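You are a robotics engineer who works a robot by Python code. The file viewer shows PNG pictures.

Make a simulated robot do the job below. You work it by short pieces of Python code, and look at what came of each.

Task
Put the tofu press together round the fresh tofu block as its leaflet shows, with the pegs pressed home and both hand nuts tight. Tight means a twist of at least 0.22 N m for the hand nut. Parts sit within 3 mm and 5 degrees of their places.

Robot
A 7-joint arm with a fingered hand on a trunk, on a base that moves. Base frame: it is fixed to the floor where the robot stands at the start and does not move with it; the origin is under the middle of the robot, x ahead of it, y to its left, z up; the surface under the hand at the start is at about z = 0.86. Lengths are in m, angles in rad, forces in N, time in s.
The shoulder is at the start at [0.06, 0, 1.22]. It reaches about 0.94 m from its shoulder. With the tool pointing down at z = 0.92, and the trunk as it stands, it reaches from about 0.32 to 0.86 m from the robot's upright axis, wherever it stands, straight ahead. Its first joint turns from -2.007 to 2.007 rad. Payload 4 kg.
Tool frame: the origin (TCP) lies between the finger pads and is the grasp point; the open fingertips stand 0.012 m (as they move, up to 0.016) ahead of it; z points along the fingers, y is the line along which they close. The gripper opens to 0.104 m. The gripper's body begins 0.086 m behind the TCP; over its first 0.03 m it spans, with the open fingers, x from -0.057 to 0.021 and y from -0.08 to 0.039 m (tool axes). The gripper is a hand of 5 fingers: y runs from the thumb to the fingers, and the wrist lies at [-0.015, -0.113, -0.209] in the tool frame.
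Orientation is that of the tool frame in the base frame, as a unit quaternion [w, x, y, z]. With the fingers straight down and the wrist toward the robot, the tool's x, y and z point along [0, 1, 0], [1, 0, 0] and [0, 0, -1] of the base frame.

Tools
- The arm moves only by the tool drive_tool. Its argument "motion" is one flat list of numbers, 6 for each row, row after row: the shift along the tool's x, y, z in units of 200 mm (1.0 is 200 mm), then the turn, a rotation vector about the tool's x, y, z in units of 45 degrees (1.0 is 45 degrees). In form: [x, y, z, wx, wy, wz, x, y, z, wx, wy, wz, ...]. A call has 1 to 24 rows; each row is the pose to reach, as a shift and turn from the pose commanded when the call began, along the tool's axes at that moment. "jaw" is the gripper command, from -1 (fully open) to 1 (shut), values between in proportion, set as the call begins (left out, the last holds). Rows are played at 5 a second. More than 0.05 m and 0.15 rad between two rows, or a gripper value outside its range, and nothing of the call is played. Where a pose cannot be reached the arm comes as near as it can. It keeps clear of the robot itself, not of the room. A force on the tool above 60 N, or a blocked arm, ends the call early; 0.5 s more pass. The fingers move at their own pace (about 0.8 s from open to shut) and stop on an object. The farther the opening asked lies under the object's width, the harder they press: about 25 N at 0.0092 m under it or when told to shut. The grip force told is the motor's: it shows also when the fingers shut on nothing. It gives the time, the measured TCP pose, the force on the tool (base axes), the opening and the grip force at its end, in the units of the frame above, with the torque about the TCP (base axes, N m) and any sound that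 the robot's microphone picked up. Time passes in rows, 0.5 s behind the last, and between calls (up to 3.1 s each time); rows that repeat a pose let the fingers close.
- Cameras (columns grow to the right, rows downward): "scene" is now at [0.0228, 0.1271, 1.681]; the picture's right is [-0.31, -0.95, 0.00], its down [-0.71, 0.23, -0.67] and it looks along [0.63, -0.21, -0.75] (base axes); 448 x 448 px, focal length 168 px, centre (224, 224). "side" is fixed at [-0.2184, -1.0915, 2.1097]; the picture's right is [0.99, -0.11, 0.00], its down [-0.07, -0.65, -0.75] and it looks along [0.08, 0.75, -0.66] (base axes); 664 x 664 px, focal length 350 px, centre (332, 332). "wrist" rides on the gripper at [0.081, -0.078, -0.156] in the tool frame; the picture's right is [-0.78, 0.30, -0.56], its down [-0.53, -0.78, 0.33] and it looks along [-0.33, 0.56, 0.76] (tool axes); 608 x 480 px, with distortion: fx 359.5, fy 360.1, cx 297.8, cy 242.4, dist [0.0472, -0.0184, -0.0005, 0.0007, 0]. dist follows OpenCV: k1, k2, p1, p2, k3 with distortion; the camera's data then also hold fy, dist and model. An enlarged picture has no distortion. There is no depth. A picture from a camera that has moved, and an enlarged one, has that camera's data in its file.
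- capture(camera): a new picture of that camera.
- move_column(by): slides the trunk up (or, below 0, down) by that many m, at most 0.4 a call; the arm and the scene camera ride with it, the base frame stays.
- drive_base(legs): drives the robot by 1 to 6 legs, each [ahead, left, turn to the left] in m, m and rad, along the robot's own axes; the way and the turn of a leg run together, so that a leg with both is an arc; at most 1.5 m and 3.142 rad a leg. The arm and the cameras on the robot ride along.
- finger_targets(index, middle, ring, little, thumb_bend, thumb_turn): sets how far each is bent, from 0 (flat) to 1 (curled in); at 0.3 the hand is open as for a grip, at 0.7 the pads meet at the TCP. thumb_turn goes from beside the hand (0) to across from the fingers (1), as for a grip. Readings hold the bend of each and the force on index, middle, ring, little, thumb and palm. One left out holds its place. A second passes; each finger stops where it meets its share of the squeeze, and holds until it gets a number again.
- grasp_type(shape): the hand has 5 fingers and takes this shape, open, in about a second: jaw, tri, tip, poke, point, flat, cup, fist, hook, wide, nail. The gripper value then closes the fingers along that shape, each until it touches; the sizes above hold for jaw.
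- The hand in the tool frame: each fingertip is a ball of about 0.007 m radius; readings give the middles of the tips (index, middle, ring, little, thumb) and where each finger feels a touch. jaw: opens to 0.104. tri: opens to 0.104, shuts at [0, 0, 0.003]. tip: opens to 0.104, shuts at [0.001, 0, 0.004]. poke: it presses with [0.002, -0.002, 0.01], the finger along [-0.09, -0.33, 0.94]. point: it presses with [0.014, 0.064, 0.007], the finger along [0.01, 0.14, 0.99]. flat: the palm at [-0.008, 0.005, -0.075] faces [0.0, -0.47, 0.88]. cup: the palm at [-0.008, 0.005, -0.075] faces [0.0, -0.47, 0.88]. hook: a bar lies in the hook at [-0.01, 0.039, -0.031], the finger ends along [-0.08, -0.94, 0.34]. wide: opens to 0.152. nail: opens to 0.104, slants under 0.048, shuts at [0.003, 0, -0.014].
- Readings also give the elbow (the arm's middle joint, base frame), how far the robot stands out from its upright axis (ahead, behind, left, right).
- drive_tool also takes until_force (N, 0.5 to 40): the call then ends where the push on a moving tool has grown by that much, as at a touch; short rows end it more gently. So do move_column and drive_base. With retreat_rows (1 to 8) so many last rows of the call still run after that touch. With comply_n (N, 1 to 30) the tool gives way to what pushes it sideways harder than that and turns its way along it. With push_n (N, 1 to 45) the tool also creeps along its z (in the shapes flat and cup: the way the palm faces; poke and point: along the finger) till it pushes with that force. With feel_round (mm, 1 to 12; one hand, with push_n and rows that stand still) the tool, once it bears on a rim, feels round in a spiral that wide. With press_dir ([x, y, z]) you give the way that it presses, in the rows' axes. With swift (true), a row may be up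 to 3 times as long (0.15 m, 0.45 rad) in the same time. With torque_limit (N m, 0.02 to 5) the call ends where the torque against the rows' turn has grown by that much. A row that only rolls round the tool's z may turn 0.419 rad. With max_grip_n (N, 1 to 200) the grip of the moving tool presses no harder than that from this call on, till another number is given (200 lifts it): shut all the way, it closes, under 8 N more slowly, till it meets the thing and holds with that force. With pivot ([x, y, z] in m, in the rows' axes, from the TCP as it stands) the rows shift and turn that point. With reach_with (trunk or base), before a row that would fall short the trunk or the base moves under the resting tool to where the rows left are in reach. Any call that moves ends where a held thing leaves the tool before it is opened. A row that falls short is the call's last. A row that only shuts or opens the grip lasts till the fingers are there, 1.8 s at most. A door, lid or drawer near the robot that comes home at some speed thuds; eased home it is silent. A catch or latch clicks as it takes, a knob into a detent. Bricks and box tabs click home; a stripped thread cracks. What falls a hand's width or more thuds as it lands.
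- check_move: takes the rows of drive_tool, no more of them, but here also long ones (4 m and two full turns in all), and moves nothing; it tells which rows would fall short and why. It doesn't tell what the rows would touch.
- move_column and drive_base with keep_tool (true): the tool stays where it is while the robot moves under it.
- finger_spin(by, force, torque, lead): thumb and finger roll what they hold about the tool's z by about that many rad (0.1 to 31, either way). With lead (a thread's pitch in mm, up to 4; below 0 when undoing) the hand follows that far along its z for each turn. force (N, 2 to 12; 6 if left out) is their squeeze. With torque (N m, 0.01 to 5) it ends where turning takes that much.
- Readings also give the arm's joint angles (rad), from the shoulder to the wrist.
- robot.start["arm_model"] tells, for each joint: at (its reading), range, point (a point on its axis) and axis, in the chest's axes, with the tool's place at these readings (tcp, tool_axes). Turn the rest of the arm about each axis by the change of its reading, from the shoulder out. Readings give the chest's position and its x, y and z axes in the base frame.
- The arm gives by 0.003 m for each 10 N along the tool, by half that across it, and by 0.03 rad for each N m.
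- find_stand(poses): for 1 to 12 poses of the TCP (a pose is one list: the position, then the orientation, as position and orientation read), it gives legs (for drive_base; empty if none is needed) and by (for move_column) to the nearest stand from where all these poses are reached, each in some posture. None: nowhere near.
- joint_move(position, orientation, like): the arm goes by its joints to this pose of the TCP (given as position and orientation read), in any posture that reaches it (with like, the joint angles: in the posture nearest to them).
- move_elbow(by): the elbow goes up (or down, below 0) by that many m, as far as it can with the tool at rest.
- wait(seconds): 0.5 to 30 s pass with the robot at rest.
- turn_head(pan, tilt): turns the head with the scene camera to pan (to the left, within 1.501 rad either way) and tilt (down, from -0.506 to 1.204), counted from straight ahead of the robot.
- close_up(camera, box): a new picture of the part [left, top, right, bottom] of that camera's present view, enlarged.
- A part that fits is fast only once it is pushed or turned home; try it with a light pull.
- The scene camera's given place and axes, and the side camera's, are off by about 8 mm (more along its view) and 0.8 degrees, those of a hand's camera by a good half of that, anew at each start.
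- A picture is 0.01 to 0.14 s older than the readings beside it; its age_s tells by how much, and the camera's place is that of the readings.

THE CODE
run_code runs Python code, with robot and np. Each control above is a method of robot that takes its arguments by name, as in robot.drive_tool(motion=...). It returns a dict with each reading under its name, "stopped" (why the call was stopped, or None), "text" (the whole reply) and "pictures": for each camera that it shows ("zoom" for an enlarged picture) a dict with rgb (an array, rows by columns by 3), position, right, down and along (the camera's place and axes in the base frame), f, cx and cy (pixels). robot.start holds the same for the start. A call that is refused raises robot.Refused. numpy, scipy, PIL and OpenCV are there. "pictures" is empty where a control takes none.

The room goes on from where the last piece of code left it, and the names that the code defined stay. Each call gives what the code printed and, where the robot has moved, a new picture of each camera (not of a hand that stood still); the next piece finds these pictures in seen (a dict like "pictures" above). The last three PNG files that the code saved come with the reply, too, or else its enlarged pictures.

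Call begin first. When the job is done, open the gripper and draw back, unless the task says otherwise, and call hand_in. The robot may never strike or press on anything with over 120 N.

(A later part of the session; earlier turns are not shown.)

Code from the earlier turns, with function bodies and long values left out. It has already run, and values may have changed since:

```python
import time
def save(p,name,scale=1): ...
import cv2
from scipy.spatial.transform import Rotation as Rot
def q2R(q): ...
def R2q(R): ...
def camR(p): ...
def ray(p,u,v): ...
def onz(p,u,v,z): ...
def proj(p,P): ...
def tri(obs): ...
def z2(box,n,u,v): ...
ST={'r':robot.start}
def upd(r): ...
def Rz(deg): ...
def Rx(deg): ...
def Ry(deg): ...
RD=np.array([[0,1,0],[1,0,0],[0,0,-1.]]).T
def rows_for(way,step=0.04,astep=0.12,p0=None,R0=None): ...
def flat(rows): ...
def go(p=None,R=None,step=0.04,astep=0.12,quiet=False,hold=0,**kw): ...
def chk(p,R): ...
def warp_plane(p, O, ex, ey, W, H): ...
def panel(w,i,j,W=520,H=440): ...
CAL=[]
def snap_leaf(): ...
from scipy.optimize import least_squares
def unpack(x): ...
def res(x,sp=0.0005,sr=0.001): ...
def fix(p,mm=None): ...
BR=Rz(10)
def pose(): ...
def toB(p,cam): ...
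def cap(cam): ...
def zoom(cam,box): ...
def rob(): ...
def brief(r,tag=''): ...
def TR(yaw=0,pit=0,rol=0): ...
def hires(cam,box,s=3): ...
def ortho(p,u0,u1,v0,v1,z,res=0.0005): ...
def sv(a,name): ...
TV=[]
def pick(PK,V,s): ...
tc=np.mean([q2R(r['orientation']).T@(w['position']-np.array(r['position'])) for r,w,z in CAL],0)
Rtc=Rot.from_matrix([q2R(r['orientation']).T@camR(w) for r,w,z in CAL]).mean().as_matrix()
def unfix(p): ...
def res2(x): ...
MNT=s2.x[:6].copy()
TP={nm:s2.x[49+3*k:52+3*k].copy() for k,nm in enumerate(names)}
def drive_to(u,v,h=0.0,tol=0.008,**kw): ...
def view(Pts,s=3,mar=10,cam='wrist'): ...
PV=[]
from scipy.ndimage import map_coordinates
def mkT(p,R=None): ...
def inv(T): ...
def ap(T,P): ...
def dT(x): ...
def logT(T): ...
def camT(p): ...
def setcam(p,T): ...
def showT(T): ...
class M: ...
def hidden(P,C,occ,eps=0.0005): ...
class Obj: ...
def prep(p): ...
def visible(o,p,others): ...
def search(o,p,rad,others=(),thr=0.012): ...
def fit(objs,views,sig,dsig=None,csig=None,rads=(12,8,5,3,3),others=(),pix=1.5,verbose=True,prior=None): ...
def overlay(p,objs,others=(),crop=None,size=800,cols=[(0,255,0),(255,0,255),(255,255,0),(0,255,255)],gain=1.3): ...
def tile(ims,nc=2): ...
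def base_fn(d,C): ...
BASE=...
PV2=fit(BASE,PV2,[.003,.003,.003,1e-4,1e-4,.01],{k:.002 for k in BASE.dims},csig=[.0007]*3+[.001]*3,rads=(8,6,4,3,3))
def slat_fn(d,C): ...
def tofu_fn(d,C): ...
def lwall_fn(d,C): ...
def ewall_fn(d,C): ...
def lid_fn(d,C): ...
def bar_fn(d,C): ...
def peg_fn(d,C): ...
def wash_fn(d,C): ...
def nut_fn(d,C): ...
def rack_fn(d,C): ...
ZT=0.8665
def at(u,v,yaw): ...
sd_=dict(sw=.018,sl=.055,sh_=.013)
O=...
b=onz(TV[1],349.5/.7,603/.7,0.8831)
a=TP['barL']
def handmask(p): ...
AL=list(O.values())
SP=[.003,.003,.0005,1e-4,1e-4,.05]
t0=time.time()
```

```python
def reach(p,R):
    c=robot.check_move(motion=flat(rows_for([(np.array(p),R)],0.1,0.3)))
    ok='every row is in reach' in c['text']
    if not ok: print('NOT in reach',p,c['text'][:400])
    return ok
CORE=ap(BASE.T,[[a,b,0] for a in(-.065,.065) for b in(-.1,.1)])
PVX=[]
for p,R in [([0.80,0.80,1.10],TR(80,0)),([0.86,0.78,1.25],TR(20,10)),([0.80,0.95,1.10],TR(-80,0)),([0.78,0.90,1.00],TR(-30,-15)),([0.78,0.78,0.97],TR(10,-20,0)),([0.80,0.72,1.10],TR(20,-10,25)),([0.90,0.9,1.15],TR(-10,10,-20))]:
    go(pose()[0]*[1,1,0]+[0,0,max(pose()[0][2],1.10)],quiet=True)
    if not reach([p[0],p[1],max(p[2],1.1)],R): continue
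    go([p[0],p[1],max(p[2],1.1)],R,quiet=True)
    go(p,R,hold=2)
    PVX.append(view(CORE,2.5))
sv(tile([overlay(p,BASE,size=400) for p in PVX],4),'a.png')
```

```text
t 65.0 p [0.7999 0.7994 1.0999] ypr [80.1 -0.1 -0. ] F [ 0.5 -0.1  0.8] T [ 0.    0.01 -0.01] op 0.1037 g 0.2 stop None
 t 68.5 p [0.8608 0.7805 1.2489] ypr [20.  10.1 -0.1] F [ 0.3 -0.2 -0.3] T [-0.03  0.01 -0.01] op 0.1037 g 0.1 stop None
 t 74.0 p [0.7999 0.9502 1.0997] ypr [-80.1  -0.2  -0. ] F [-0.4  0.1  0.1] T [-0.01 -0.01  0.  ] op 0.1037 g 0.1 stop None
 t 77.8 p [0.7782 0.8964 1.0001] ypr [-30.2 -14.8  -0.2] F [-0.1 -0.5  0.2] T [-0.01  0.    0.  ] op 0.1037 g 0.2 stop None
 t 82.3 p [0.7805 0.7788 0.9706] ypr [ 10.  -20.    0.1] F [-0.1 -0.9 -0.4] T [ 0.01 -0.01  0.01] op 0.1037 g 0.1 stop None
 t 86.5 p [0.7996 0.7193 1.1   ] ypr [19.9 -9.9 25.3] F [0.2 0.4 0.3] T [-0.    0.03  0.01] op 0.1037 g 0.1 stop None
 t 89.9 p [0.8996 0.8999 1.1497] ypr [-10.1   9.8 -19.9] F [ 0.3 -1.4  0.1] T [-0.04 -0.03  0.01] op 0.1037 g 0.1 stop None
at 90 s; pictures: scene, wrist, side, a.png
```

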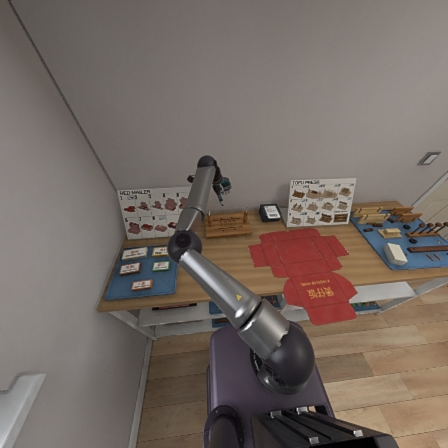

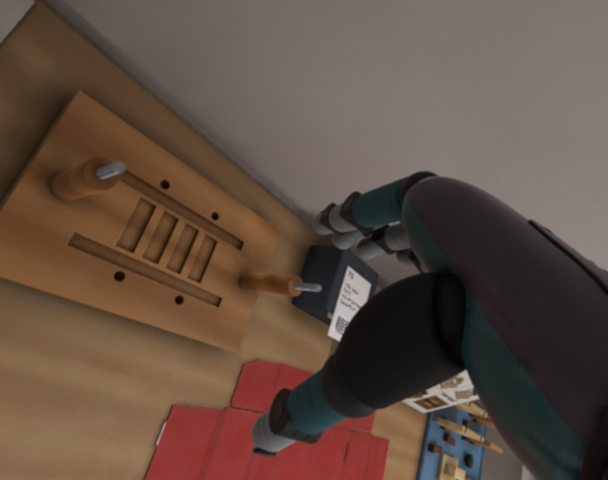

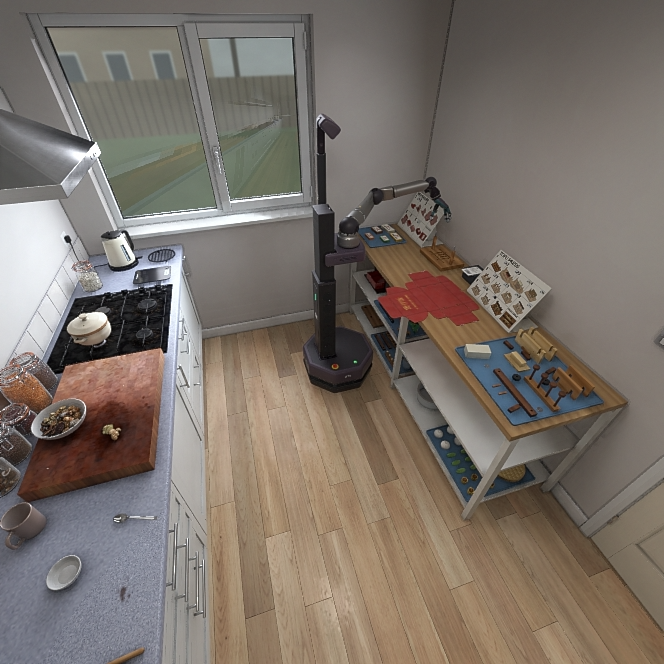

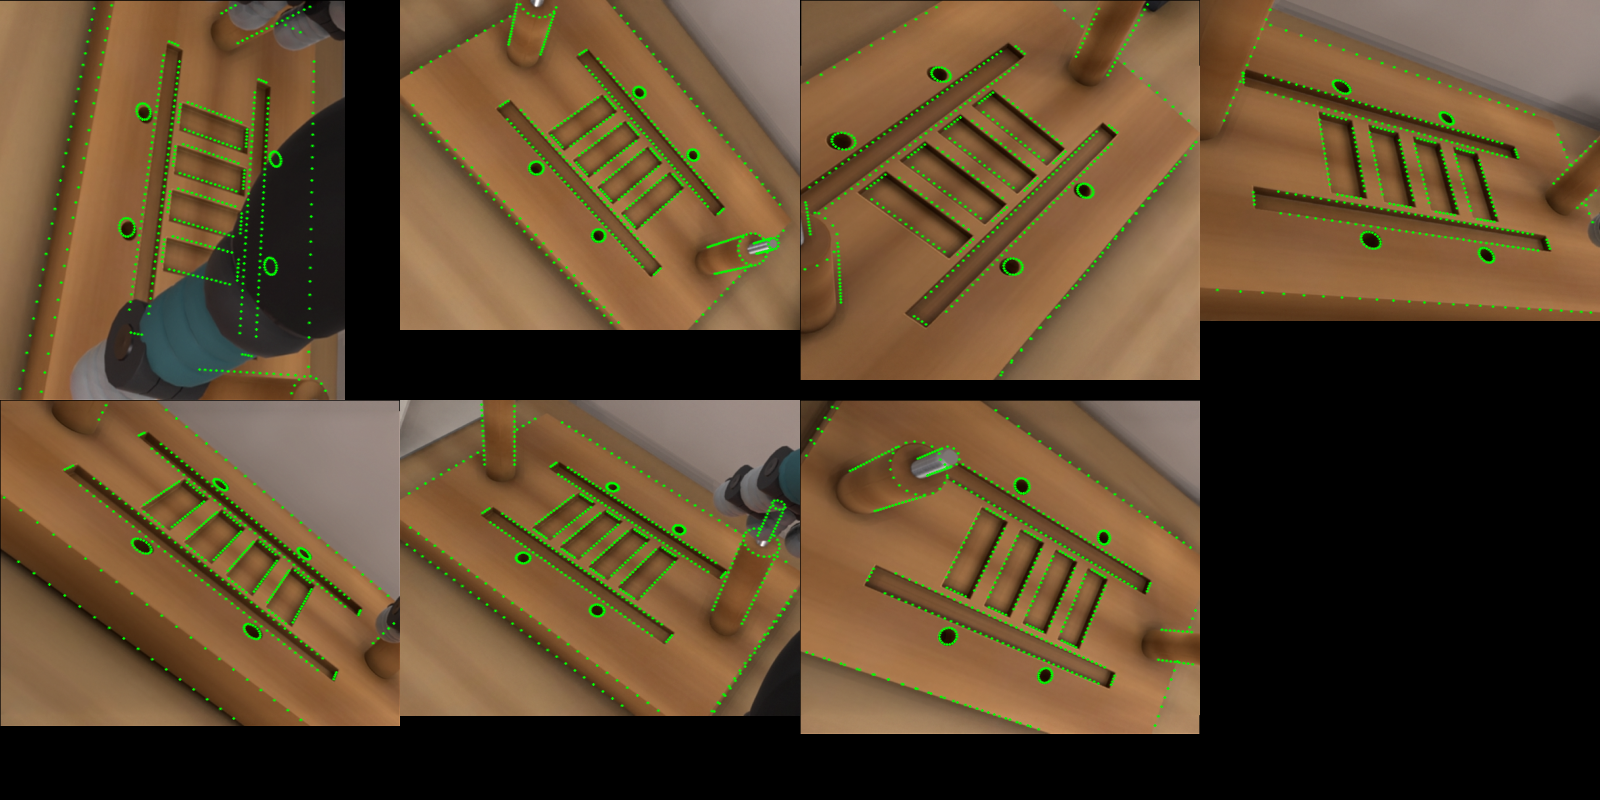

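```python
print(ST['r']['elbow'],ST['r']['joint angles'])
go([0.80,0.82,1.12],TR(0,0))
r=upd(robot.move_elbow(by=0.3)); print(r['elbow'],r['joint angles'],r['stopped'])
ALLV=PV+PVX
def handmask2(p):
    poly=np.array([(650,465),(668,430),(745,395),(840,365),(1500,300),(1500,990),(600,990),(520,955),(522,890),(560,840),(590,805),(660,775),(700,700),(740,635),(800,590),(745,545),(695,520)])/0.7
    q=(poly-[TV[0]['cx'],TV[0]['cy']])/TV[0]['f']*p['f']+[p['cx'],p['cy']]
    mk=np.zeros(p['rgb'].shape[:2],np.uint8); cv2.fillPoly(mk,[q.astype(np.int32)],1); p['mask']=mk>0
for p in ALLV: handmask2(p)
TB0=BASE.T.copy()
FV=[fit(BASE,[p],[1e-6]*6,csig=[.004]*3+[.008]*3,rads=(14,10,6,4,3,3),verbose=False)[0] for p in ALLV]
BASE.T=TB0.copy()
FV=fit(BASE,FV,[1e-6]*6,{k:(.001 if k!='pb' else 1e-6) for k in BASE.dims},csig=[.004]*3+[.008]*3,rads=(3,3))
def res3(x):
    mm=x[:6];g=x[6:13]; r=[]; G=TB0@dT(g[:6])
    for a,b in zip(ALLV,FV):
        Tc=inv(TB0)@camT(b); Tc[:3,3]*=1+g[6]; e=logT(inv(camT(a)@dT(mm))@G@Tc); r+= [e[:3]/0.0006,e[3:]/0.0009]
    r.append(mm/np.array([1,1.1,2.1,1,1,1.1])/1e-3/1.3); r.append(g[3:5]/0.0005)
    return np.concatenate(r)
s3=least_squares(res3,np.zeros(13)); print(s3.x*1000,'\n',np.sqrt(np.diag(np.linalg.inv(s3.jac.T@s3.jac)))*1000); print(s3.fun[:72].reshape(-1,6).round(1))
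```

```text
[0.308, 1.1174, 1.298] [-0.731, 1.353, -1.681, 0.937, -1.943, -1.276, 2.951]
 t 91.4 p [0.7996 0.8222 1.1215] ypr [ 0.1  0.  -0.2] F [0.1 0.9 0.2] T [-0.01  0.   -0.03] op 0.1037 g 0.1 stop None
[0.2441, 0.9473, 1.5217] [-0.408, 0.524, -0.571, 1.719, -2.375, -0.405, 2.499] None
fit n 6683 med|r| 0.15 inl 0.97
   p [958.1 866.5 889.9] ypr [ 1.83  0.   -0.  ] d [ 0. -0. -0.  0. -0.  0.] sd [0. 0. 0. 0. 0. 0.]
   {'ha': 55.39, 'hb': 36.26, 'hr': 5.15, 'ga': 39.78, 'gw': 6.47, 'gl': 91.1, 'pb': 115.88, 'pr': 12.09, 'ph': 95.02, 'sr': 4.03, 'sh': 130.04, 'kp': 29.22, 'kl': 28.59, 'kw': 9.56, 'ba': 90.64, 'bb': 145.93, 'bt': 27.24}
[-0.1467 -1.0196  2.4152 -0.3694  0.523   0.5794  0.6914 -0.3238  0.7233 -0.2486  0.0193 -0.3735 -7.6932] 
 [0.4948 0.3839 0.8558 0.519  0.4381 0.6217 0.3152 0.3061 0.727  0.3046 0.3078 0.7858 1.8017]
[[ 0.8 -1.7  0.2 -0.5  0.2 -1.9]
 [-0.7 -0.6  0.1 -1.3 -1.5 -1.1]
 [-0.5 -0.1  0.5  0.1 -1.1 -1.1]
 [ 1.  -0.1 -0.3 -2.1 -0.8  0.3]
 [-0.1  0.1  1.1 -0.  -0.2  0.1]
 [-0.6  1.4 -0.3  3.   1.3 -0.5]
 [ 1.1  0.6  0.7  0.2  0.1  2.1]
 [ 0.9  0.8  1.1  1.  -0.6  3.3]
 [-0.2  0.  -0.9  0.   0.3 -0.8]
 [-1.2 -0.5  0.7 -0.2  0.5 -0.6]
 [-0.3 -0.3 -1.9 -0.1  0.4 -0.8]
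 [-0.1  0.2 -0.8 -0.3  1.6  1.2]]
at 93 s; pictures: scene, wrist, side
```

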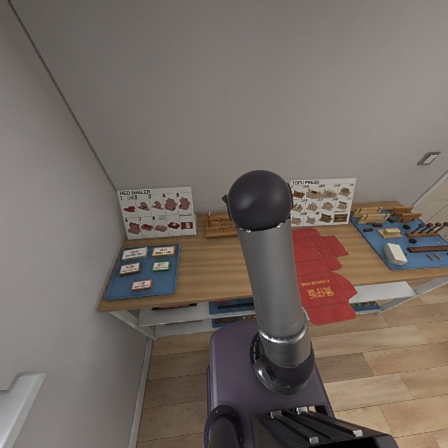

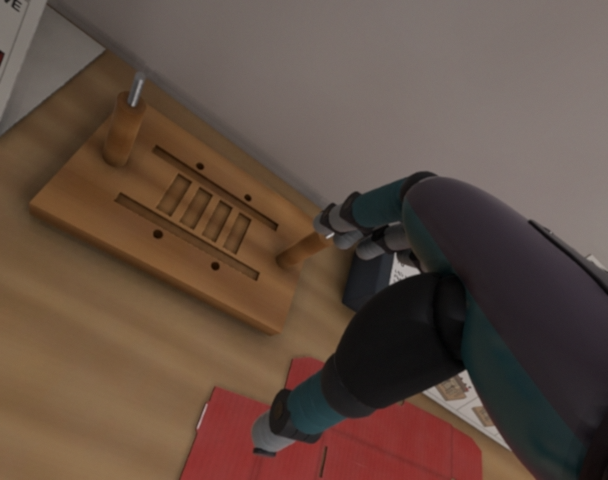

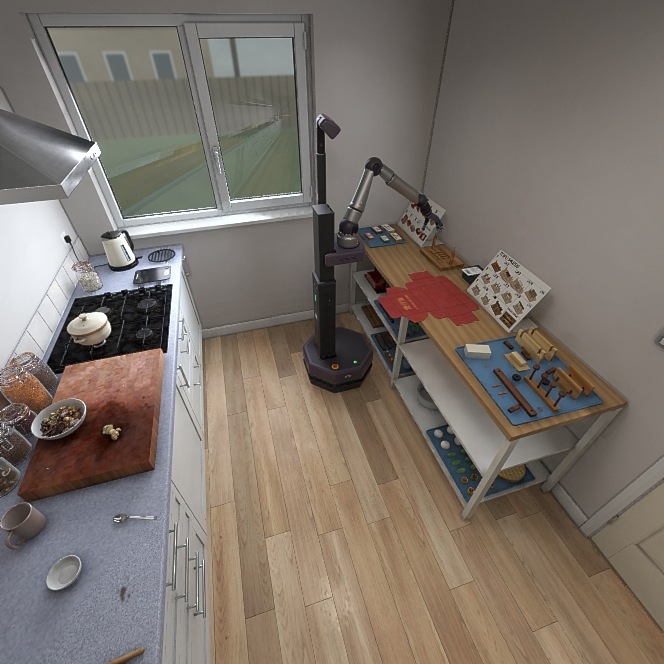

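```python
MNT=logT(dT(MNT)@dT(s3.x[:6]))
for k in BASE.dims: BASE.dims[k]*=1+s3.x[12]
BASE.T=mkT((TB0@dT(s3.x[6:12]))[:3,3],Rz(1.81)); print(showT(BASE.T),MNT*1000)
MLOG=[(q2R(r['orientation']).T@(w['position']-np.array(r['position'])),q2R(r['orientation']).T@camR(w)) for r,w,z in CAL]
def cap(cam):
    p=robot.capture(camera=cam)['pictures'][cam]
    if cam=='wrist':
        r=ST['r'];Rt=q2R(r['orientation']); e=(Rt.T@(p['position']-np.array(r['position'])),Rt.T@camR(p))
        if np.linalg.norm(e[0]-tc)<0.006 and np.linalg.norm(e[0]-MLOG[-1][0])>1e-6: MLOG.append(e)
    return toB(p,cam)
def TCAM(): return mkT(tc,Rtc)@dT(MNT)
def jmove(p,R,like=[0,0.4,0,1.7,0,0.4,0]):
    r=upd(robot.joint_move(position=[float(x) for x in BR@np.array(p)],orientation=R2q(BR@R),like=like)); brief(r); print('   J',r['joint angles']); return r
def jaw(j,n=1,**kw):
    r=upd(robot.drive_tool(motion=[0]*6*n,jaw=float(j),**kw)); return r
def tips(r=None): return np.array((r or ST['r'])['fingertips'])*1000
go([0.70,0.82,1.15],TR(0,0),quiet=True)
jmove([0.68,0.82,1.15],TR(0,0))
ims=[]
for sh in ['jaw','tri','tip','nail','wide']:
    r=upd(robot.grasp_type(shape=sh))
    for j in (-1,-0.2,0.4,0.7,1):
        r=jaw(j,max_grip_n=15); print(sh,j,r['opening'],r['bend'],tips().round(0).astype(int).tolist())
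        if j==0.4: ims.append(cv2.resize(np.asarray(cap('wrist')['rgb']),(456,360)))
r=upd(robot.grasp_type(shape='jaw'))
sv(tile(ims,3),'a.png')
```

```text
p [958.8 866.2 890.6] ypr [1.81 0.   0.  ] [-6.1323 -0.1898 -0.0786  7.8209 -1.7905 12.2156]
 t 98.5 p [0.6804 0.8187 1.1503] ypr [-0.   0.  -0.2] F [-0.3 -0.7  0.7] T [-0.03  0.01  0.03] op 0.1037 g 0.1 stop None
   J [0.108, 0.117, 0.066, 2.087, 0.058, 0.293, -0.093]
jaw -1 0.1037 [0.3, 0.3, 0.3, 0.3, 0.3, 0.97] [[5, 57, 3], [-11, 59, 4], [-28, 59, 0], [-43, 56, -18], [0, -60, 2]]
jaw -0.2 0.0608 [0.46, 0.46, 0.46, 0.46, 0.47, 1.0] [[7, 38, 4], [-11, 38, 3], [-27, 39, 0], [-43, 40, -12], [0, -38, 3]]
jaw 0.4 0.0318 [0.59, 0.59, 0.58, 0.58, 0.58, 1.0] [[6, 22, 4], [-10, 22, 3], [-26, 23, 1], [-43, 25, -12], [0, -22, 3]]
jaw 0.7 0.015 [0.64, 0.63, 0.64, 0.64, 0.64, 1.0] [[6, 15, 4], [-11, 15, 4], [-27, 16, 1], [-43, 18, -13], [0, -14, 3]]
jaw 1 0.0 [0.7, 0.72, 0.71, 0.71, 0.71, 1.0] [[8, 3, 4], [-12, 2, 3], [-27, 4, 1], [-41, 6, -12], [1, -2, 2]]
tri -1 0.1027 [0.31, 0.3, 0.95, 0.96, 0.3, 0.97] [[9, 57, 4], [-8, 60, 4], [-24, -7, -56], [-36, -9, -62], [0, -60, 3]]
tri -0.2 0.0607 [0.46, 0.46, 0.95, 0.96, 0.47, 0.99] [[8, 38, 4], [-10, 38, 4], [-25, -8, -55], [-36, -8, -62], [0, -39, 3]]
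tri 0.4 0.0304 [0.58, 0.58, 0.95, 0.96, 0.59, 1.0] [[8, 23, 4], [-9, 24, 4], [-25, -7, -54], [-37, -8, -62], [0, -22, 3]]
tri 0.7 0.0137 [0.64, 0.65, 0.96, 0.97, 0.65, 1.0] [[9, 14, 4], [-9, 14, 4], [-25, -7, -57], [-36, -9, -64], [0, -13, 3]]
tri 1 0.0 [0.71, 0.71, 0.97, 0.98, 0.71, 1.0] [[7, 3, 4], [-9, 3, 3], [-25, -6, -58], [-36, -8, -65], [0, -4, 2]]
tip -1 0.1037 [0.3, 0.93, 0.95, 0.96, 0.3, 0.97] [[0, 57, 2], [-9, -2, -47], [-25, -7, -55], [-36, -8, -62], [0, -59, 2]]
tip -0.2 0.0624 [0.46, 0.93, 0.95, 0.96, 0.46, 1.0] [[0, 39, 4], [-9, -4, -47], [-25, -7, -55], [-37, -8, -60], [0, -40, 2]]
tip 0.4 0.0295 [0.58, 0.93, 0.95, 0.96, 0.59, 1.0] [[0, 22, 4], [-9, -4, -47], [-25, -7, -55], [-36, -8, -61], [0, -23, 3]]
tip 0.7 0.0167 [0.64, 0.94, 0.95, 0.97, 0.64, 1.0] [[0, 14, 3], [-9, -4, -48], [-25, -9, -56], [-36, -8, -62], [1, -15, 3]]
tip 1 0.0002 [0.7, 0.95, 0.97, 0.98, 0.7, 1.0] [[2, 5, 4], [-9, -4, -51], [-26, -7, -59], [-36, -8, -65], [-1, -2, 3]]
nail -1 0.0953 [0.32, 0.93, 0.95, 0.96, 0.33, 0.97] [[1, 54, 3], [-9, -4, -49], [-24, -8, -55], [-36, -8, -62], [0, -59, 2]]
nail -0.2 0.0624 [0.49, 0.93, 0.95, 0.96, 0.39, 1.0] [[0, 38, -3], [-10, -3, -46], [-25, -7, -55], [-36, -8, -62], [0, -38, -3]]
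nail 0.4 0.0313 [0.7, 0.93, 0.95, 0.96, 0.5, 1.0] [[2, 23, -13], [-10, -3, -46], [-25, -7, -55], [-36, -9, -63], [2, -24, -15]]
nail 0.7 0.0166 [0.73, 0.93, 0.95, 0.96, 0.5, 1.0] [[3, 15, -14], [-8, -5, -47], [-25, -7, -55], [-36, -9, -63], [2, -16, -15]]
nail 1 0.0 [0.77, 0.94, 0.96, 0.97, 0.5, 1.0] [[4, 3, -14], [-9, -4, -49], [-24, -7, -57], [-36, -8, -63], [2, -8, -15]]
wide -1 0.1519 [0.14, 0.16, 0.13, 0.0, 0.0, 1.0] [[6, 83, -16], [-10, 82, -13], [-29, 84, -18], [-46, 78, -39], [0, -83, -15]]
wide -0.2 0.0903 [0.35, 0.35, 0.35, 0.36, 0.36, 0.98] [[5, 53, 5], [-11, 53, 4], [-27, 53, 0], [-43, 52, -16], [0, -53, 2]]
wide 0.4 0.0457 [0.53, 0.53, 0.52, 0.52, 0.52, 1.0] [[6, 30, 4], [-12, 31, 4], [-27, 31, 0], [-43, 33, -12], [0, -30, 3]]
wide 0.7 0.0236 [0.62, 0.62, 0.61, 0.61, 0.61, 1.0] [[6, 18, 2], [-12, 18, 3], [-26, 19, 0], [-42, 22, -12], [0, -18, 4]]
wide 1 0.0 [0.7, 0.71, 0.71, 0.71, 0.7, 1.0] [[6, 6, 4], [-11, 4, 4], [-27, 4, 0], [-43, 5, -12], [-1, -1, 2]]
at 137 s; pictures: scene, wrist, side, a.png
```

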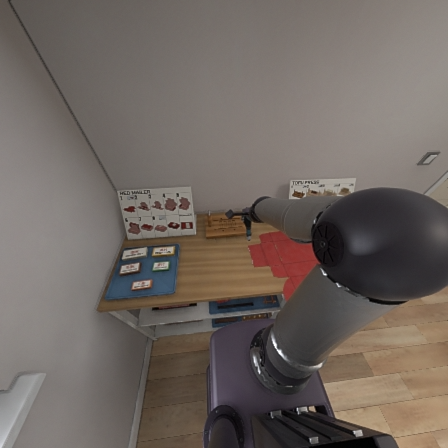

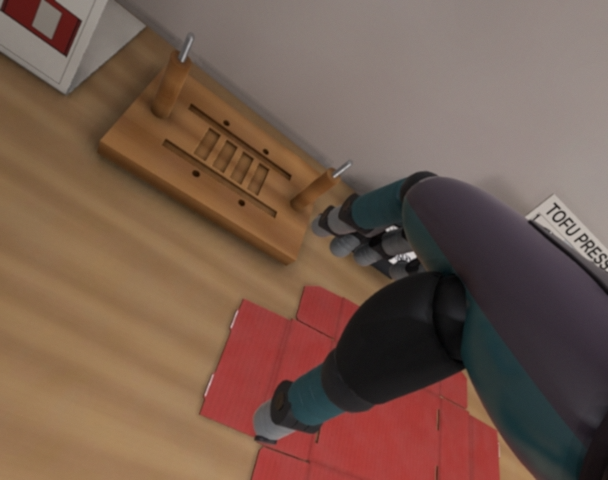

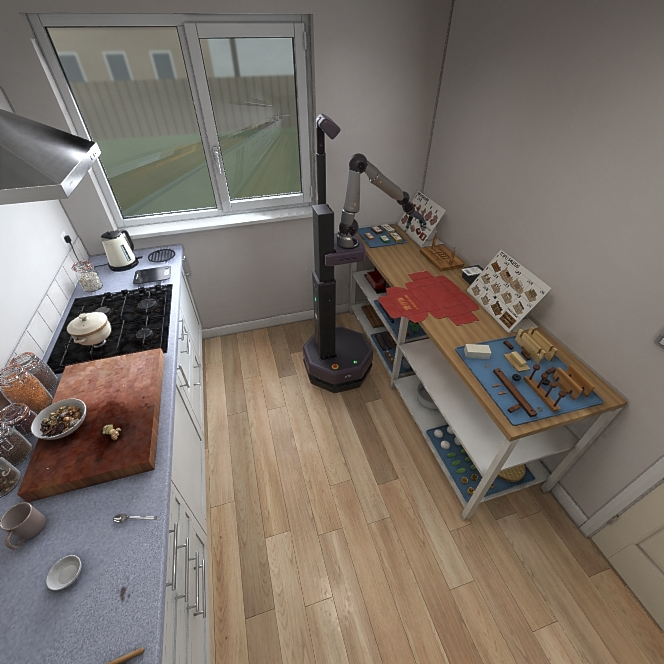

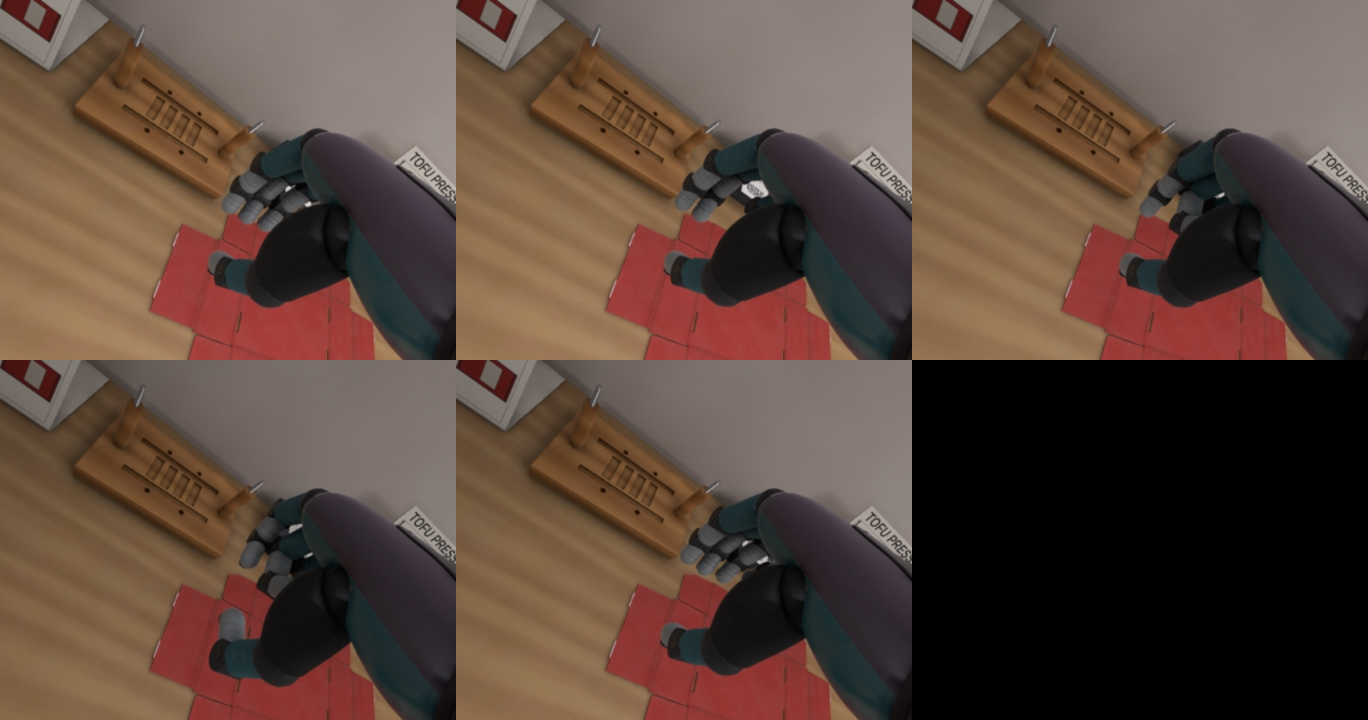

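```python
r=upd(robot.grasp_type(shape='tip')); r=jaw(0.8,max_grip_n=10)
pt=ap(BASE.T,[-0.073,0,0])
go([pt[0],pt[1],1.05],TR(0,0),quiet=True)
go([pt[0],pt[1],0.915],hold=2)
print(tips().round(1).tolist())
for k in range(2):
    r=go([pt[0],pt[1],0.893],step=0.001,until_force=2.0); print(r['text'] if k==0 else '')
    r=upd(robot.wait(seconds=1)); brief(r); print(tips().round(1).tolist(),r['finger forces'])
    go([pt[0],pt[1]+0.002,0.910],hold=2)
go([pt[0]-0.05,pt[1],1.05])
FV2=[]
for p in FV:
    Tc=inv(TB0)@camT(p); Tc[:3,3]*=1+s3.x[12]; FV2.append(setcam(p,BASE.T@Tc))
p=FV2[7]; ims=[]
for p in (FV2[2],FV2[8]):
  for dep in (0.004,0.006):
    def fl(d,C):
        m=M(); b=BASE.dims
        for a in(-1,1): m.rect([a*b['ga'],0,-dep],b['gw'],b['gl'],3,20)
        for k in(-1.5,-.5,.5,1.5): m.rect([0,k*b['kp'],-dep],b['kl'],b['kw'],6,3)
        return m.out()
    ims.append(overlay(p,Obj(fl,{},BASE.T),crop=ap(BASE.T,[[a,b,0] for a in(-.046,.046) for b in(-.055,0)]),size=560,gain=1.7))
sv(tile(ims),'a.png')
```

```text
t 144.0 p [0.8865 0.8616 0.9119] ypr [-0.   0.  -0.2] F [-0.1  0.7 -0.2] T [ 0.01 -0.    0.04] op 0.0108 g 0.1 stop None
[[1.5, 12.0, 4.3], [-8.7, -4.3, -47.3], [-25.5, -8.2, -56.4], [-37.4, -8.2, -62.8], [0.0, -12.9, 3.6]]
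 t 147.1 p [0.8873 0.8648 0.9039] ypr [-0.   0.1 -0.1] F [-0.3  0.2  0.6] T [ 0.02 -0.03  0.03] op 0.0109 g 0.0 stop stopped in row 13: the force on the tool changed by as much as was asked; the commanded pose now lies on the row's line, as far along as the tool got
t: 147.1
position: [0.7237, 1.0057, 0.9039]
orientation: [0.0, 0.643, 0.766, -0.001]
ft_force: [-0.3, 0.1, 0.6]
ft_torque: [0.03, -0.03, 0.03]
opening: 0.0109
gripper_force: 0.0
shape: tip
bend: [0.66, 0.93, 0.95, 0.96, 0.66, 1.0]
finger forces: [1.0, 0.0, 0.1, 0.1, 0.0, 0.0]
fingertips: [[0.0015, 0.012, 0.0043], [-0.0087, -0.0043, -0.0473], [-0.0255, -0.0082, -0.0564], [-0.0374, -0.0082, -0.0628], [0.0, -0.0129, 0.0036]]
touch: [[0.004, 0.0132, 0.0122], -, -, -, -]
joint angles: [-0.094, 1.075, -0.058, 1.382, -0.037, 0.038, 0.12]
elbow: [0.3897, 0.9279, 1.386]
joints allow a turn about the tool's z of: [1.92, -1.745]
trunk travel left (down, up): [-0.8, 0.19]
robot x, y, heading: [0.0368, 0.8368, 0.175]
stands out: [0.746, 0.276, 0.276, 0.276]
chest position: [0.0399, 0.8399, 1.2194]
chest axes: [[0.985, 0.1724, -0.0021], [-0.1724, 0.985, -0.0008], [0.0019, 0.0012, 1.0]]
head pan, tilt: [-0.098, 0.801]
stopped in row 13: the force on the tool changed by as much as was asked; the commanded pose now lies on the row's line, as far along as the tool got
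 t 148.1 p [0.8873 0.8648 0.9041] ypr [-0.   0.1 -0.1] F [-0.3  0.9  0.6] T [ 0.   -0.04  0.  ] op 0.0107 g 0.0 stop None
[[1.4, 12.8, 3.8], [-8.7, -4.3, -47.3], [-25.5, -8.2, -56.4], [-37.4, -8.2, -62.8], [0.0, -12.9, 3.6]] [0.9, 0.0, 0.0, 0.0, 0.0, 0.0]
 t 148.9 p [0.886  0.8637 0.9097] ypr [-0.   0.1 -0.1] F [-0.7 -1.3  0.5] T [-0.02  0.    0.01] op 0.0105 g 0.0 stop None
 t 151.2 p [0.8852 0.8646 0.9048] ypr [-0.   0.1 -0.1] F [-0.2  0.2 -0.6] T [-0.03 -0.02 -0.02] op 0.0109 g 0.1 stop stopped in row 9: the force on the tool changed by as much as was asked; the commanded pose now lies on the row's line, as far along as the tool got

 t 152.2 p [0.8855 0.8663 0.9047] ypr [-0.   0.1 -0.1] F [ 1.1 -0.3  0.7] T [ 0.01 -0.01  0.03] op 0.011 g 0.1 stop None
[[1.1, 12.8, 4.0], [-8.7, -4.3, -47.3], [-25.5, -8.2, -56.4], [-37.4, -8.2, -62.8], [0.0, -12.9, 3.6]] [0.0, 0.1, 0.0, 0.0, 0.0, 0.1]
 t 152.8 p [0.8854 0.8644 0.91  ] ypr [-0.   0.1 -0.1] F [-0.4 -0.2  0.4] T [ 0.02 -0.    0.04] op 0.011 g 0.0 stop None
 t 154.3 p [0.8372 0.8654 1.0493] ypr [-0.   0.1 -0.1] F [-0.4 -0.   0.1] T [-0.02 -0.03  0.01] op 0.011 g 0.1 stop None
at 154 s; pictures: scene, wrist, side, a.png
```

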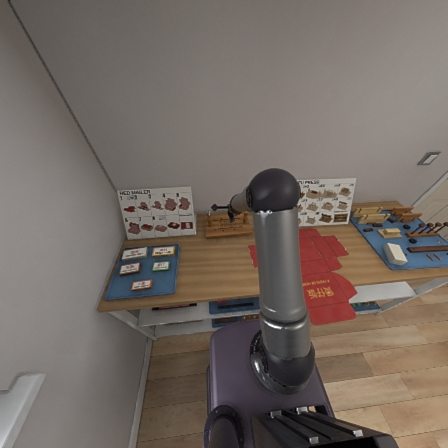

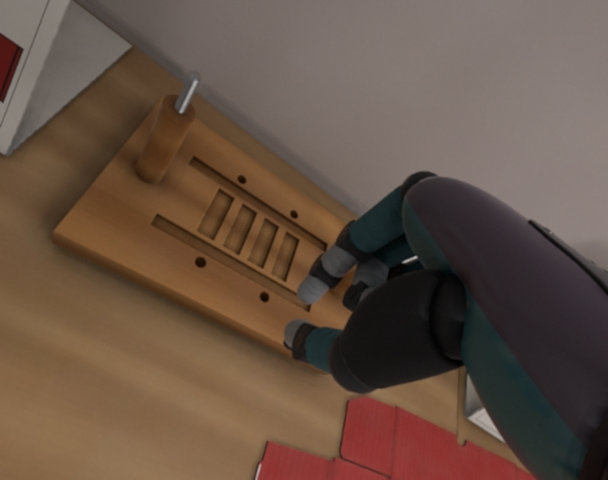

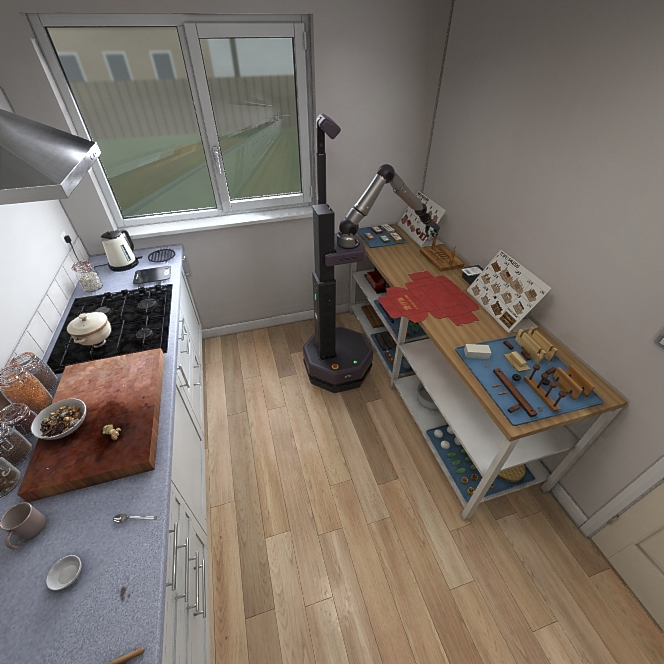

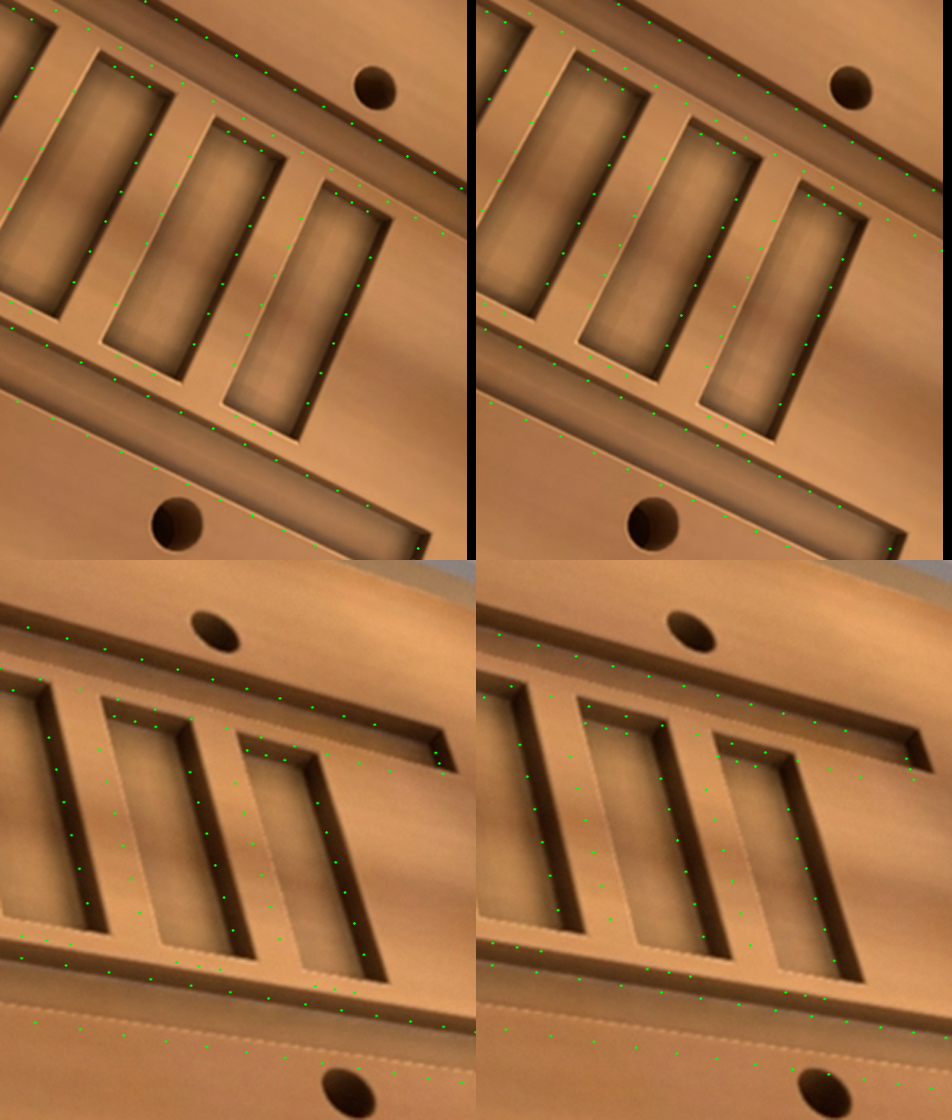

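```python
def readT(r): return mkT(BR.T@np.array(r['position'],float),BR.T@q2R(r['orientation']))
ST['E']=readT(ST['r']); ST['V']=1.0
def upd(r,mode='reset',step=None):
    ST['r']=r; Tm=readT(r)
    if mode=='reset': ST['E']=Tm; ST['V']=1.0
    elif mode=='step':
        E=ST['E']@step; dist=np.linalg.norm(step[:3,3]); V=ST['V']+0.01+min(0.15,dist*1.5); e=logT(inv(E)@Tm)
        if np.linalg.norm(e[:3])>0.005 or np.linalg.norm(e[3:])>0.02: print('   (off the aim by',(e*1000).round(1),')'); ST['E']=Tm;ST['V']=1.0
        elif dist>2e-4 or np.linalg.norm(logT(step)[3:])>1e-3:
            k=V/(V+1); ST['E']=E@dT(k*e); ST['V']=V*(1-k)
        else: ST['E']=E
    return r
def pose(): return ST['E'][:3,3].copy(),ST['E'][:3,:3].copy()
def play(rows,**kw):
    r=robot.drive_tool(motion=flat(rows),**kw)
    odd=r['stopped'] or any(k in kw for k in('push_n','comply_n','feel_round','reach_with'))
    return upd(r,'reset' if odd else 'step',dT(np.r_[np.array(rows[-1][:3])*0.2,np.array(rows[-1][3:])*np.pi/4]))
def go(p=None,R=None,step=0.04,astep=0.12,quiet=False,hold=0,**kw):
    p0,R0=pose()
    p=p0 if p is None else np.array(p,float); R=R0 if R is None else R
    for it in range(12):
        rows=rows_for([(p,R)],step,astep)
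        last=len(rows)+hold<=24
        rows=rows[:24]
        if last: rows+= [rows[-1]]*hold
        r=play(rows,**kw)
        if last or r['stopped']: break
    if not quiet or r['stopped']: brief(r)
    return r
def goT(T,**kw): return go(T[:3,3],T[:3,:3],**kw)
def rel(d,**kw): return go(pose()[0]+np.array(d,float),**kw)
def jaw(j,n=1,**kw): return play([np.zeros(6)]*n,jaw=float(j),**kw)
def jw(mm,full=104): return float(np.clip(1-2*mm/full,-1,1))
def shape(s): return upd(robot.grasp_type(shape=s),'keep')
def wait(s=1): return upd(robot.wait(seconds=s),'keep')
def brief(r,tag=''):
    T=readT(r); e=Rot.from_matrix(T[:3,:3]@RD.T).as_euler('ZYX',degrees=True)
    print(tag,'p',(T[:3,3]*1000).round(1),'ypr',e.round(1),'F',(BR.T@np.array(r['ft_force'])).round(1),'T',(BR.T@np.array(r['ft_torque'])).round(2),'op',r.get('opening'),'g',r.get('gripper_force'),'ff',r.get('finger forces'))
    first=[l for l in r['text'].split('\n') if not any(l.startswith(k+':') for k in r.keys())]
    first+= ['%s: %s'%(k,r[k]) for k in r if 'sound' in k or 'heard' in k or 'mean' in k]
    if first: print('    >>',' | '.join(first)[:500])
go([0.68,0.85,1.2],quiet=True)
sc_=cap('scene'); Ph=np.array([0.66,0.98,1.25]); dv=Ph-sc_['position']; dv/=np.linalg.norm(dv)
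zt=np.array([0,1,0.]); zt-=dv*(zt@dv); zt/=np.linalg.norm(zt)
Ra=np.array([np.cross(dv,zt),dv,zt]).T; Rb=np.array([-dv,np.cross(zt,-dv),zt]).T; Rc_=np.array([dv,np.cross(zt,dv),zt]).T
for R in (Ra,Rb,Rc_): print(reach(Ph,R))
```

```text
True
True
True
at 156 s; pictures: scene, wrist, side
```

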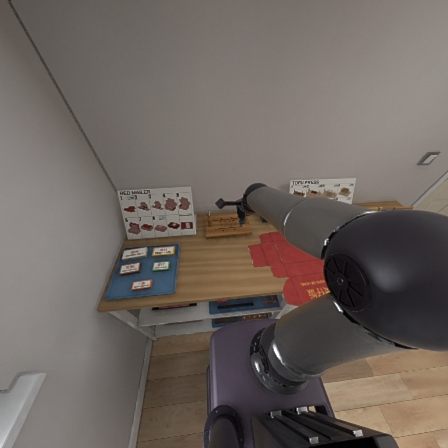

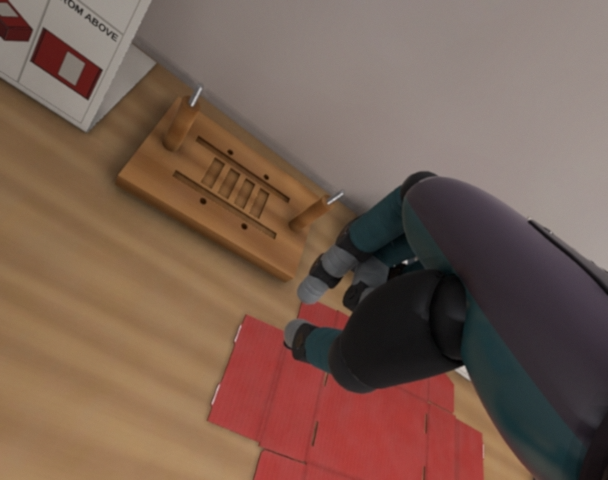

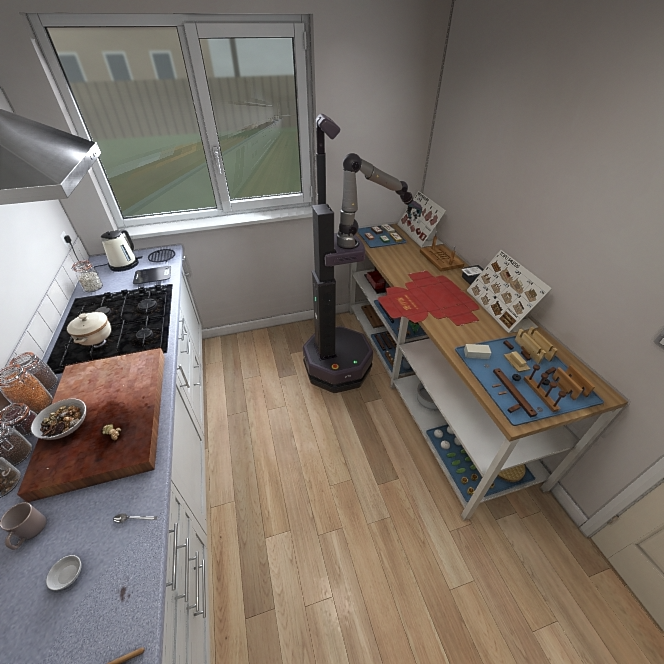

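```python
def handpic(axis):
    T=ST['E']; w=cap('scene')
    if axis=='y': O_=np.array([0.07,0,-0.16]); ex_=np.array([-0.16,0,0]); lab=lambda k:70-k
    else: O_=np.array([0,-0.10,-0.16]); ex_=np.array([0,0.20,0]); lab=lambda k:k-100
    ey_=np.array([0,0,0.19]); cs=ap(T,[O_,O_+ex_,O_+ey_,O_+ex_+ey_]); uv=proj(w,cs)
    z=zoom('scene',[*uv.min(0),*uv.max(0)]); Wm=int(np.linalg.norm(ex_)*1000)
    im=(warp_plane(z,cs[0],cs[1]-cs[0],cs[2]-cs[0],Wm*2,380)*1.5).clip(0,255).astype(np.uint8).copy()
    for k in range(0,Wm,10):
        if lab(k)%20==0: cv2.line(im,(2*k,0),(2*k,380),(255,255,0) if lab(k)==0 else (200,200,200),1); cv2.putText(im,str(lab(k)),(2*k+1,376),0,0.33,(255,255,255))
    for k in range(0,190,20): cv2.line(im,(0,2*k),(2*Wm,2*k),(255,255,0) if k==160 else (200,200,200),1); cv2.putText(im,str(k-160),(0,2*k+10),0,0.33,(255,255,255))
    return im
ims=[]
SH=[('tip',66),('tri',24),('nail',30)]
go(Ph,Ra,hold=2)
for s_,o_ in SH: shape(s_); jaw(jw(o_)); ims.append(handpic('y'))
go(Ph,Rb,hold=2)
for s_,o_ in SH: shape(s_); jaw(jw(o_)); ims.append(handpic('x'))
sv(tile(ims,3),'a.png')
```

```text
p [ 658.8  976.8 1251.8] ypr [ 2.4 44.1 91.6] F [-0.1 -0.3 -0.4] T [ 0.    0.   -0.02] op 0.011 g 0.0 ff [0.1, 0.0, 0.0, 0.0, 0.0, 0.0]
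    >> mean force: [0.17, 0.41, 0.35]
 p [ 658.9  979.9 1250.8] ypr [ -0.5 -45.8  91.6] F [-0.6  1.1  0.2] T [-0.   -0.02  0.06] op 0.0304 g 0.1 ff [0.1, 0.0, 0.1, 0.1, 0.0, 0.1]
    >> mean force: [-0.19, 0.19, -0.26]
at 180 s; pictures: scene, wrist, side, a.png
```

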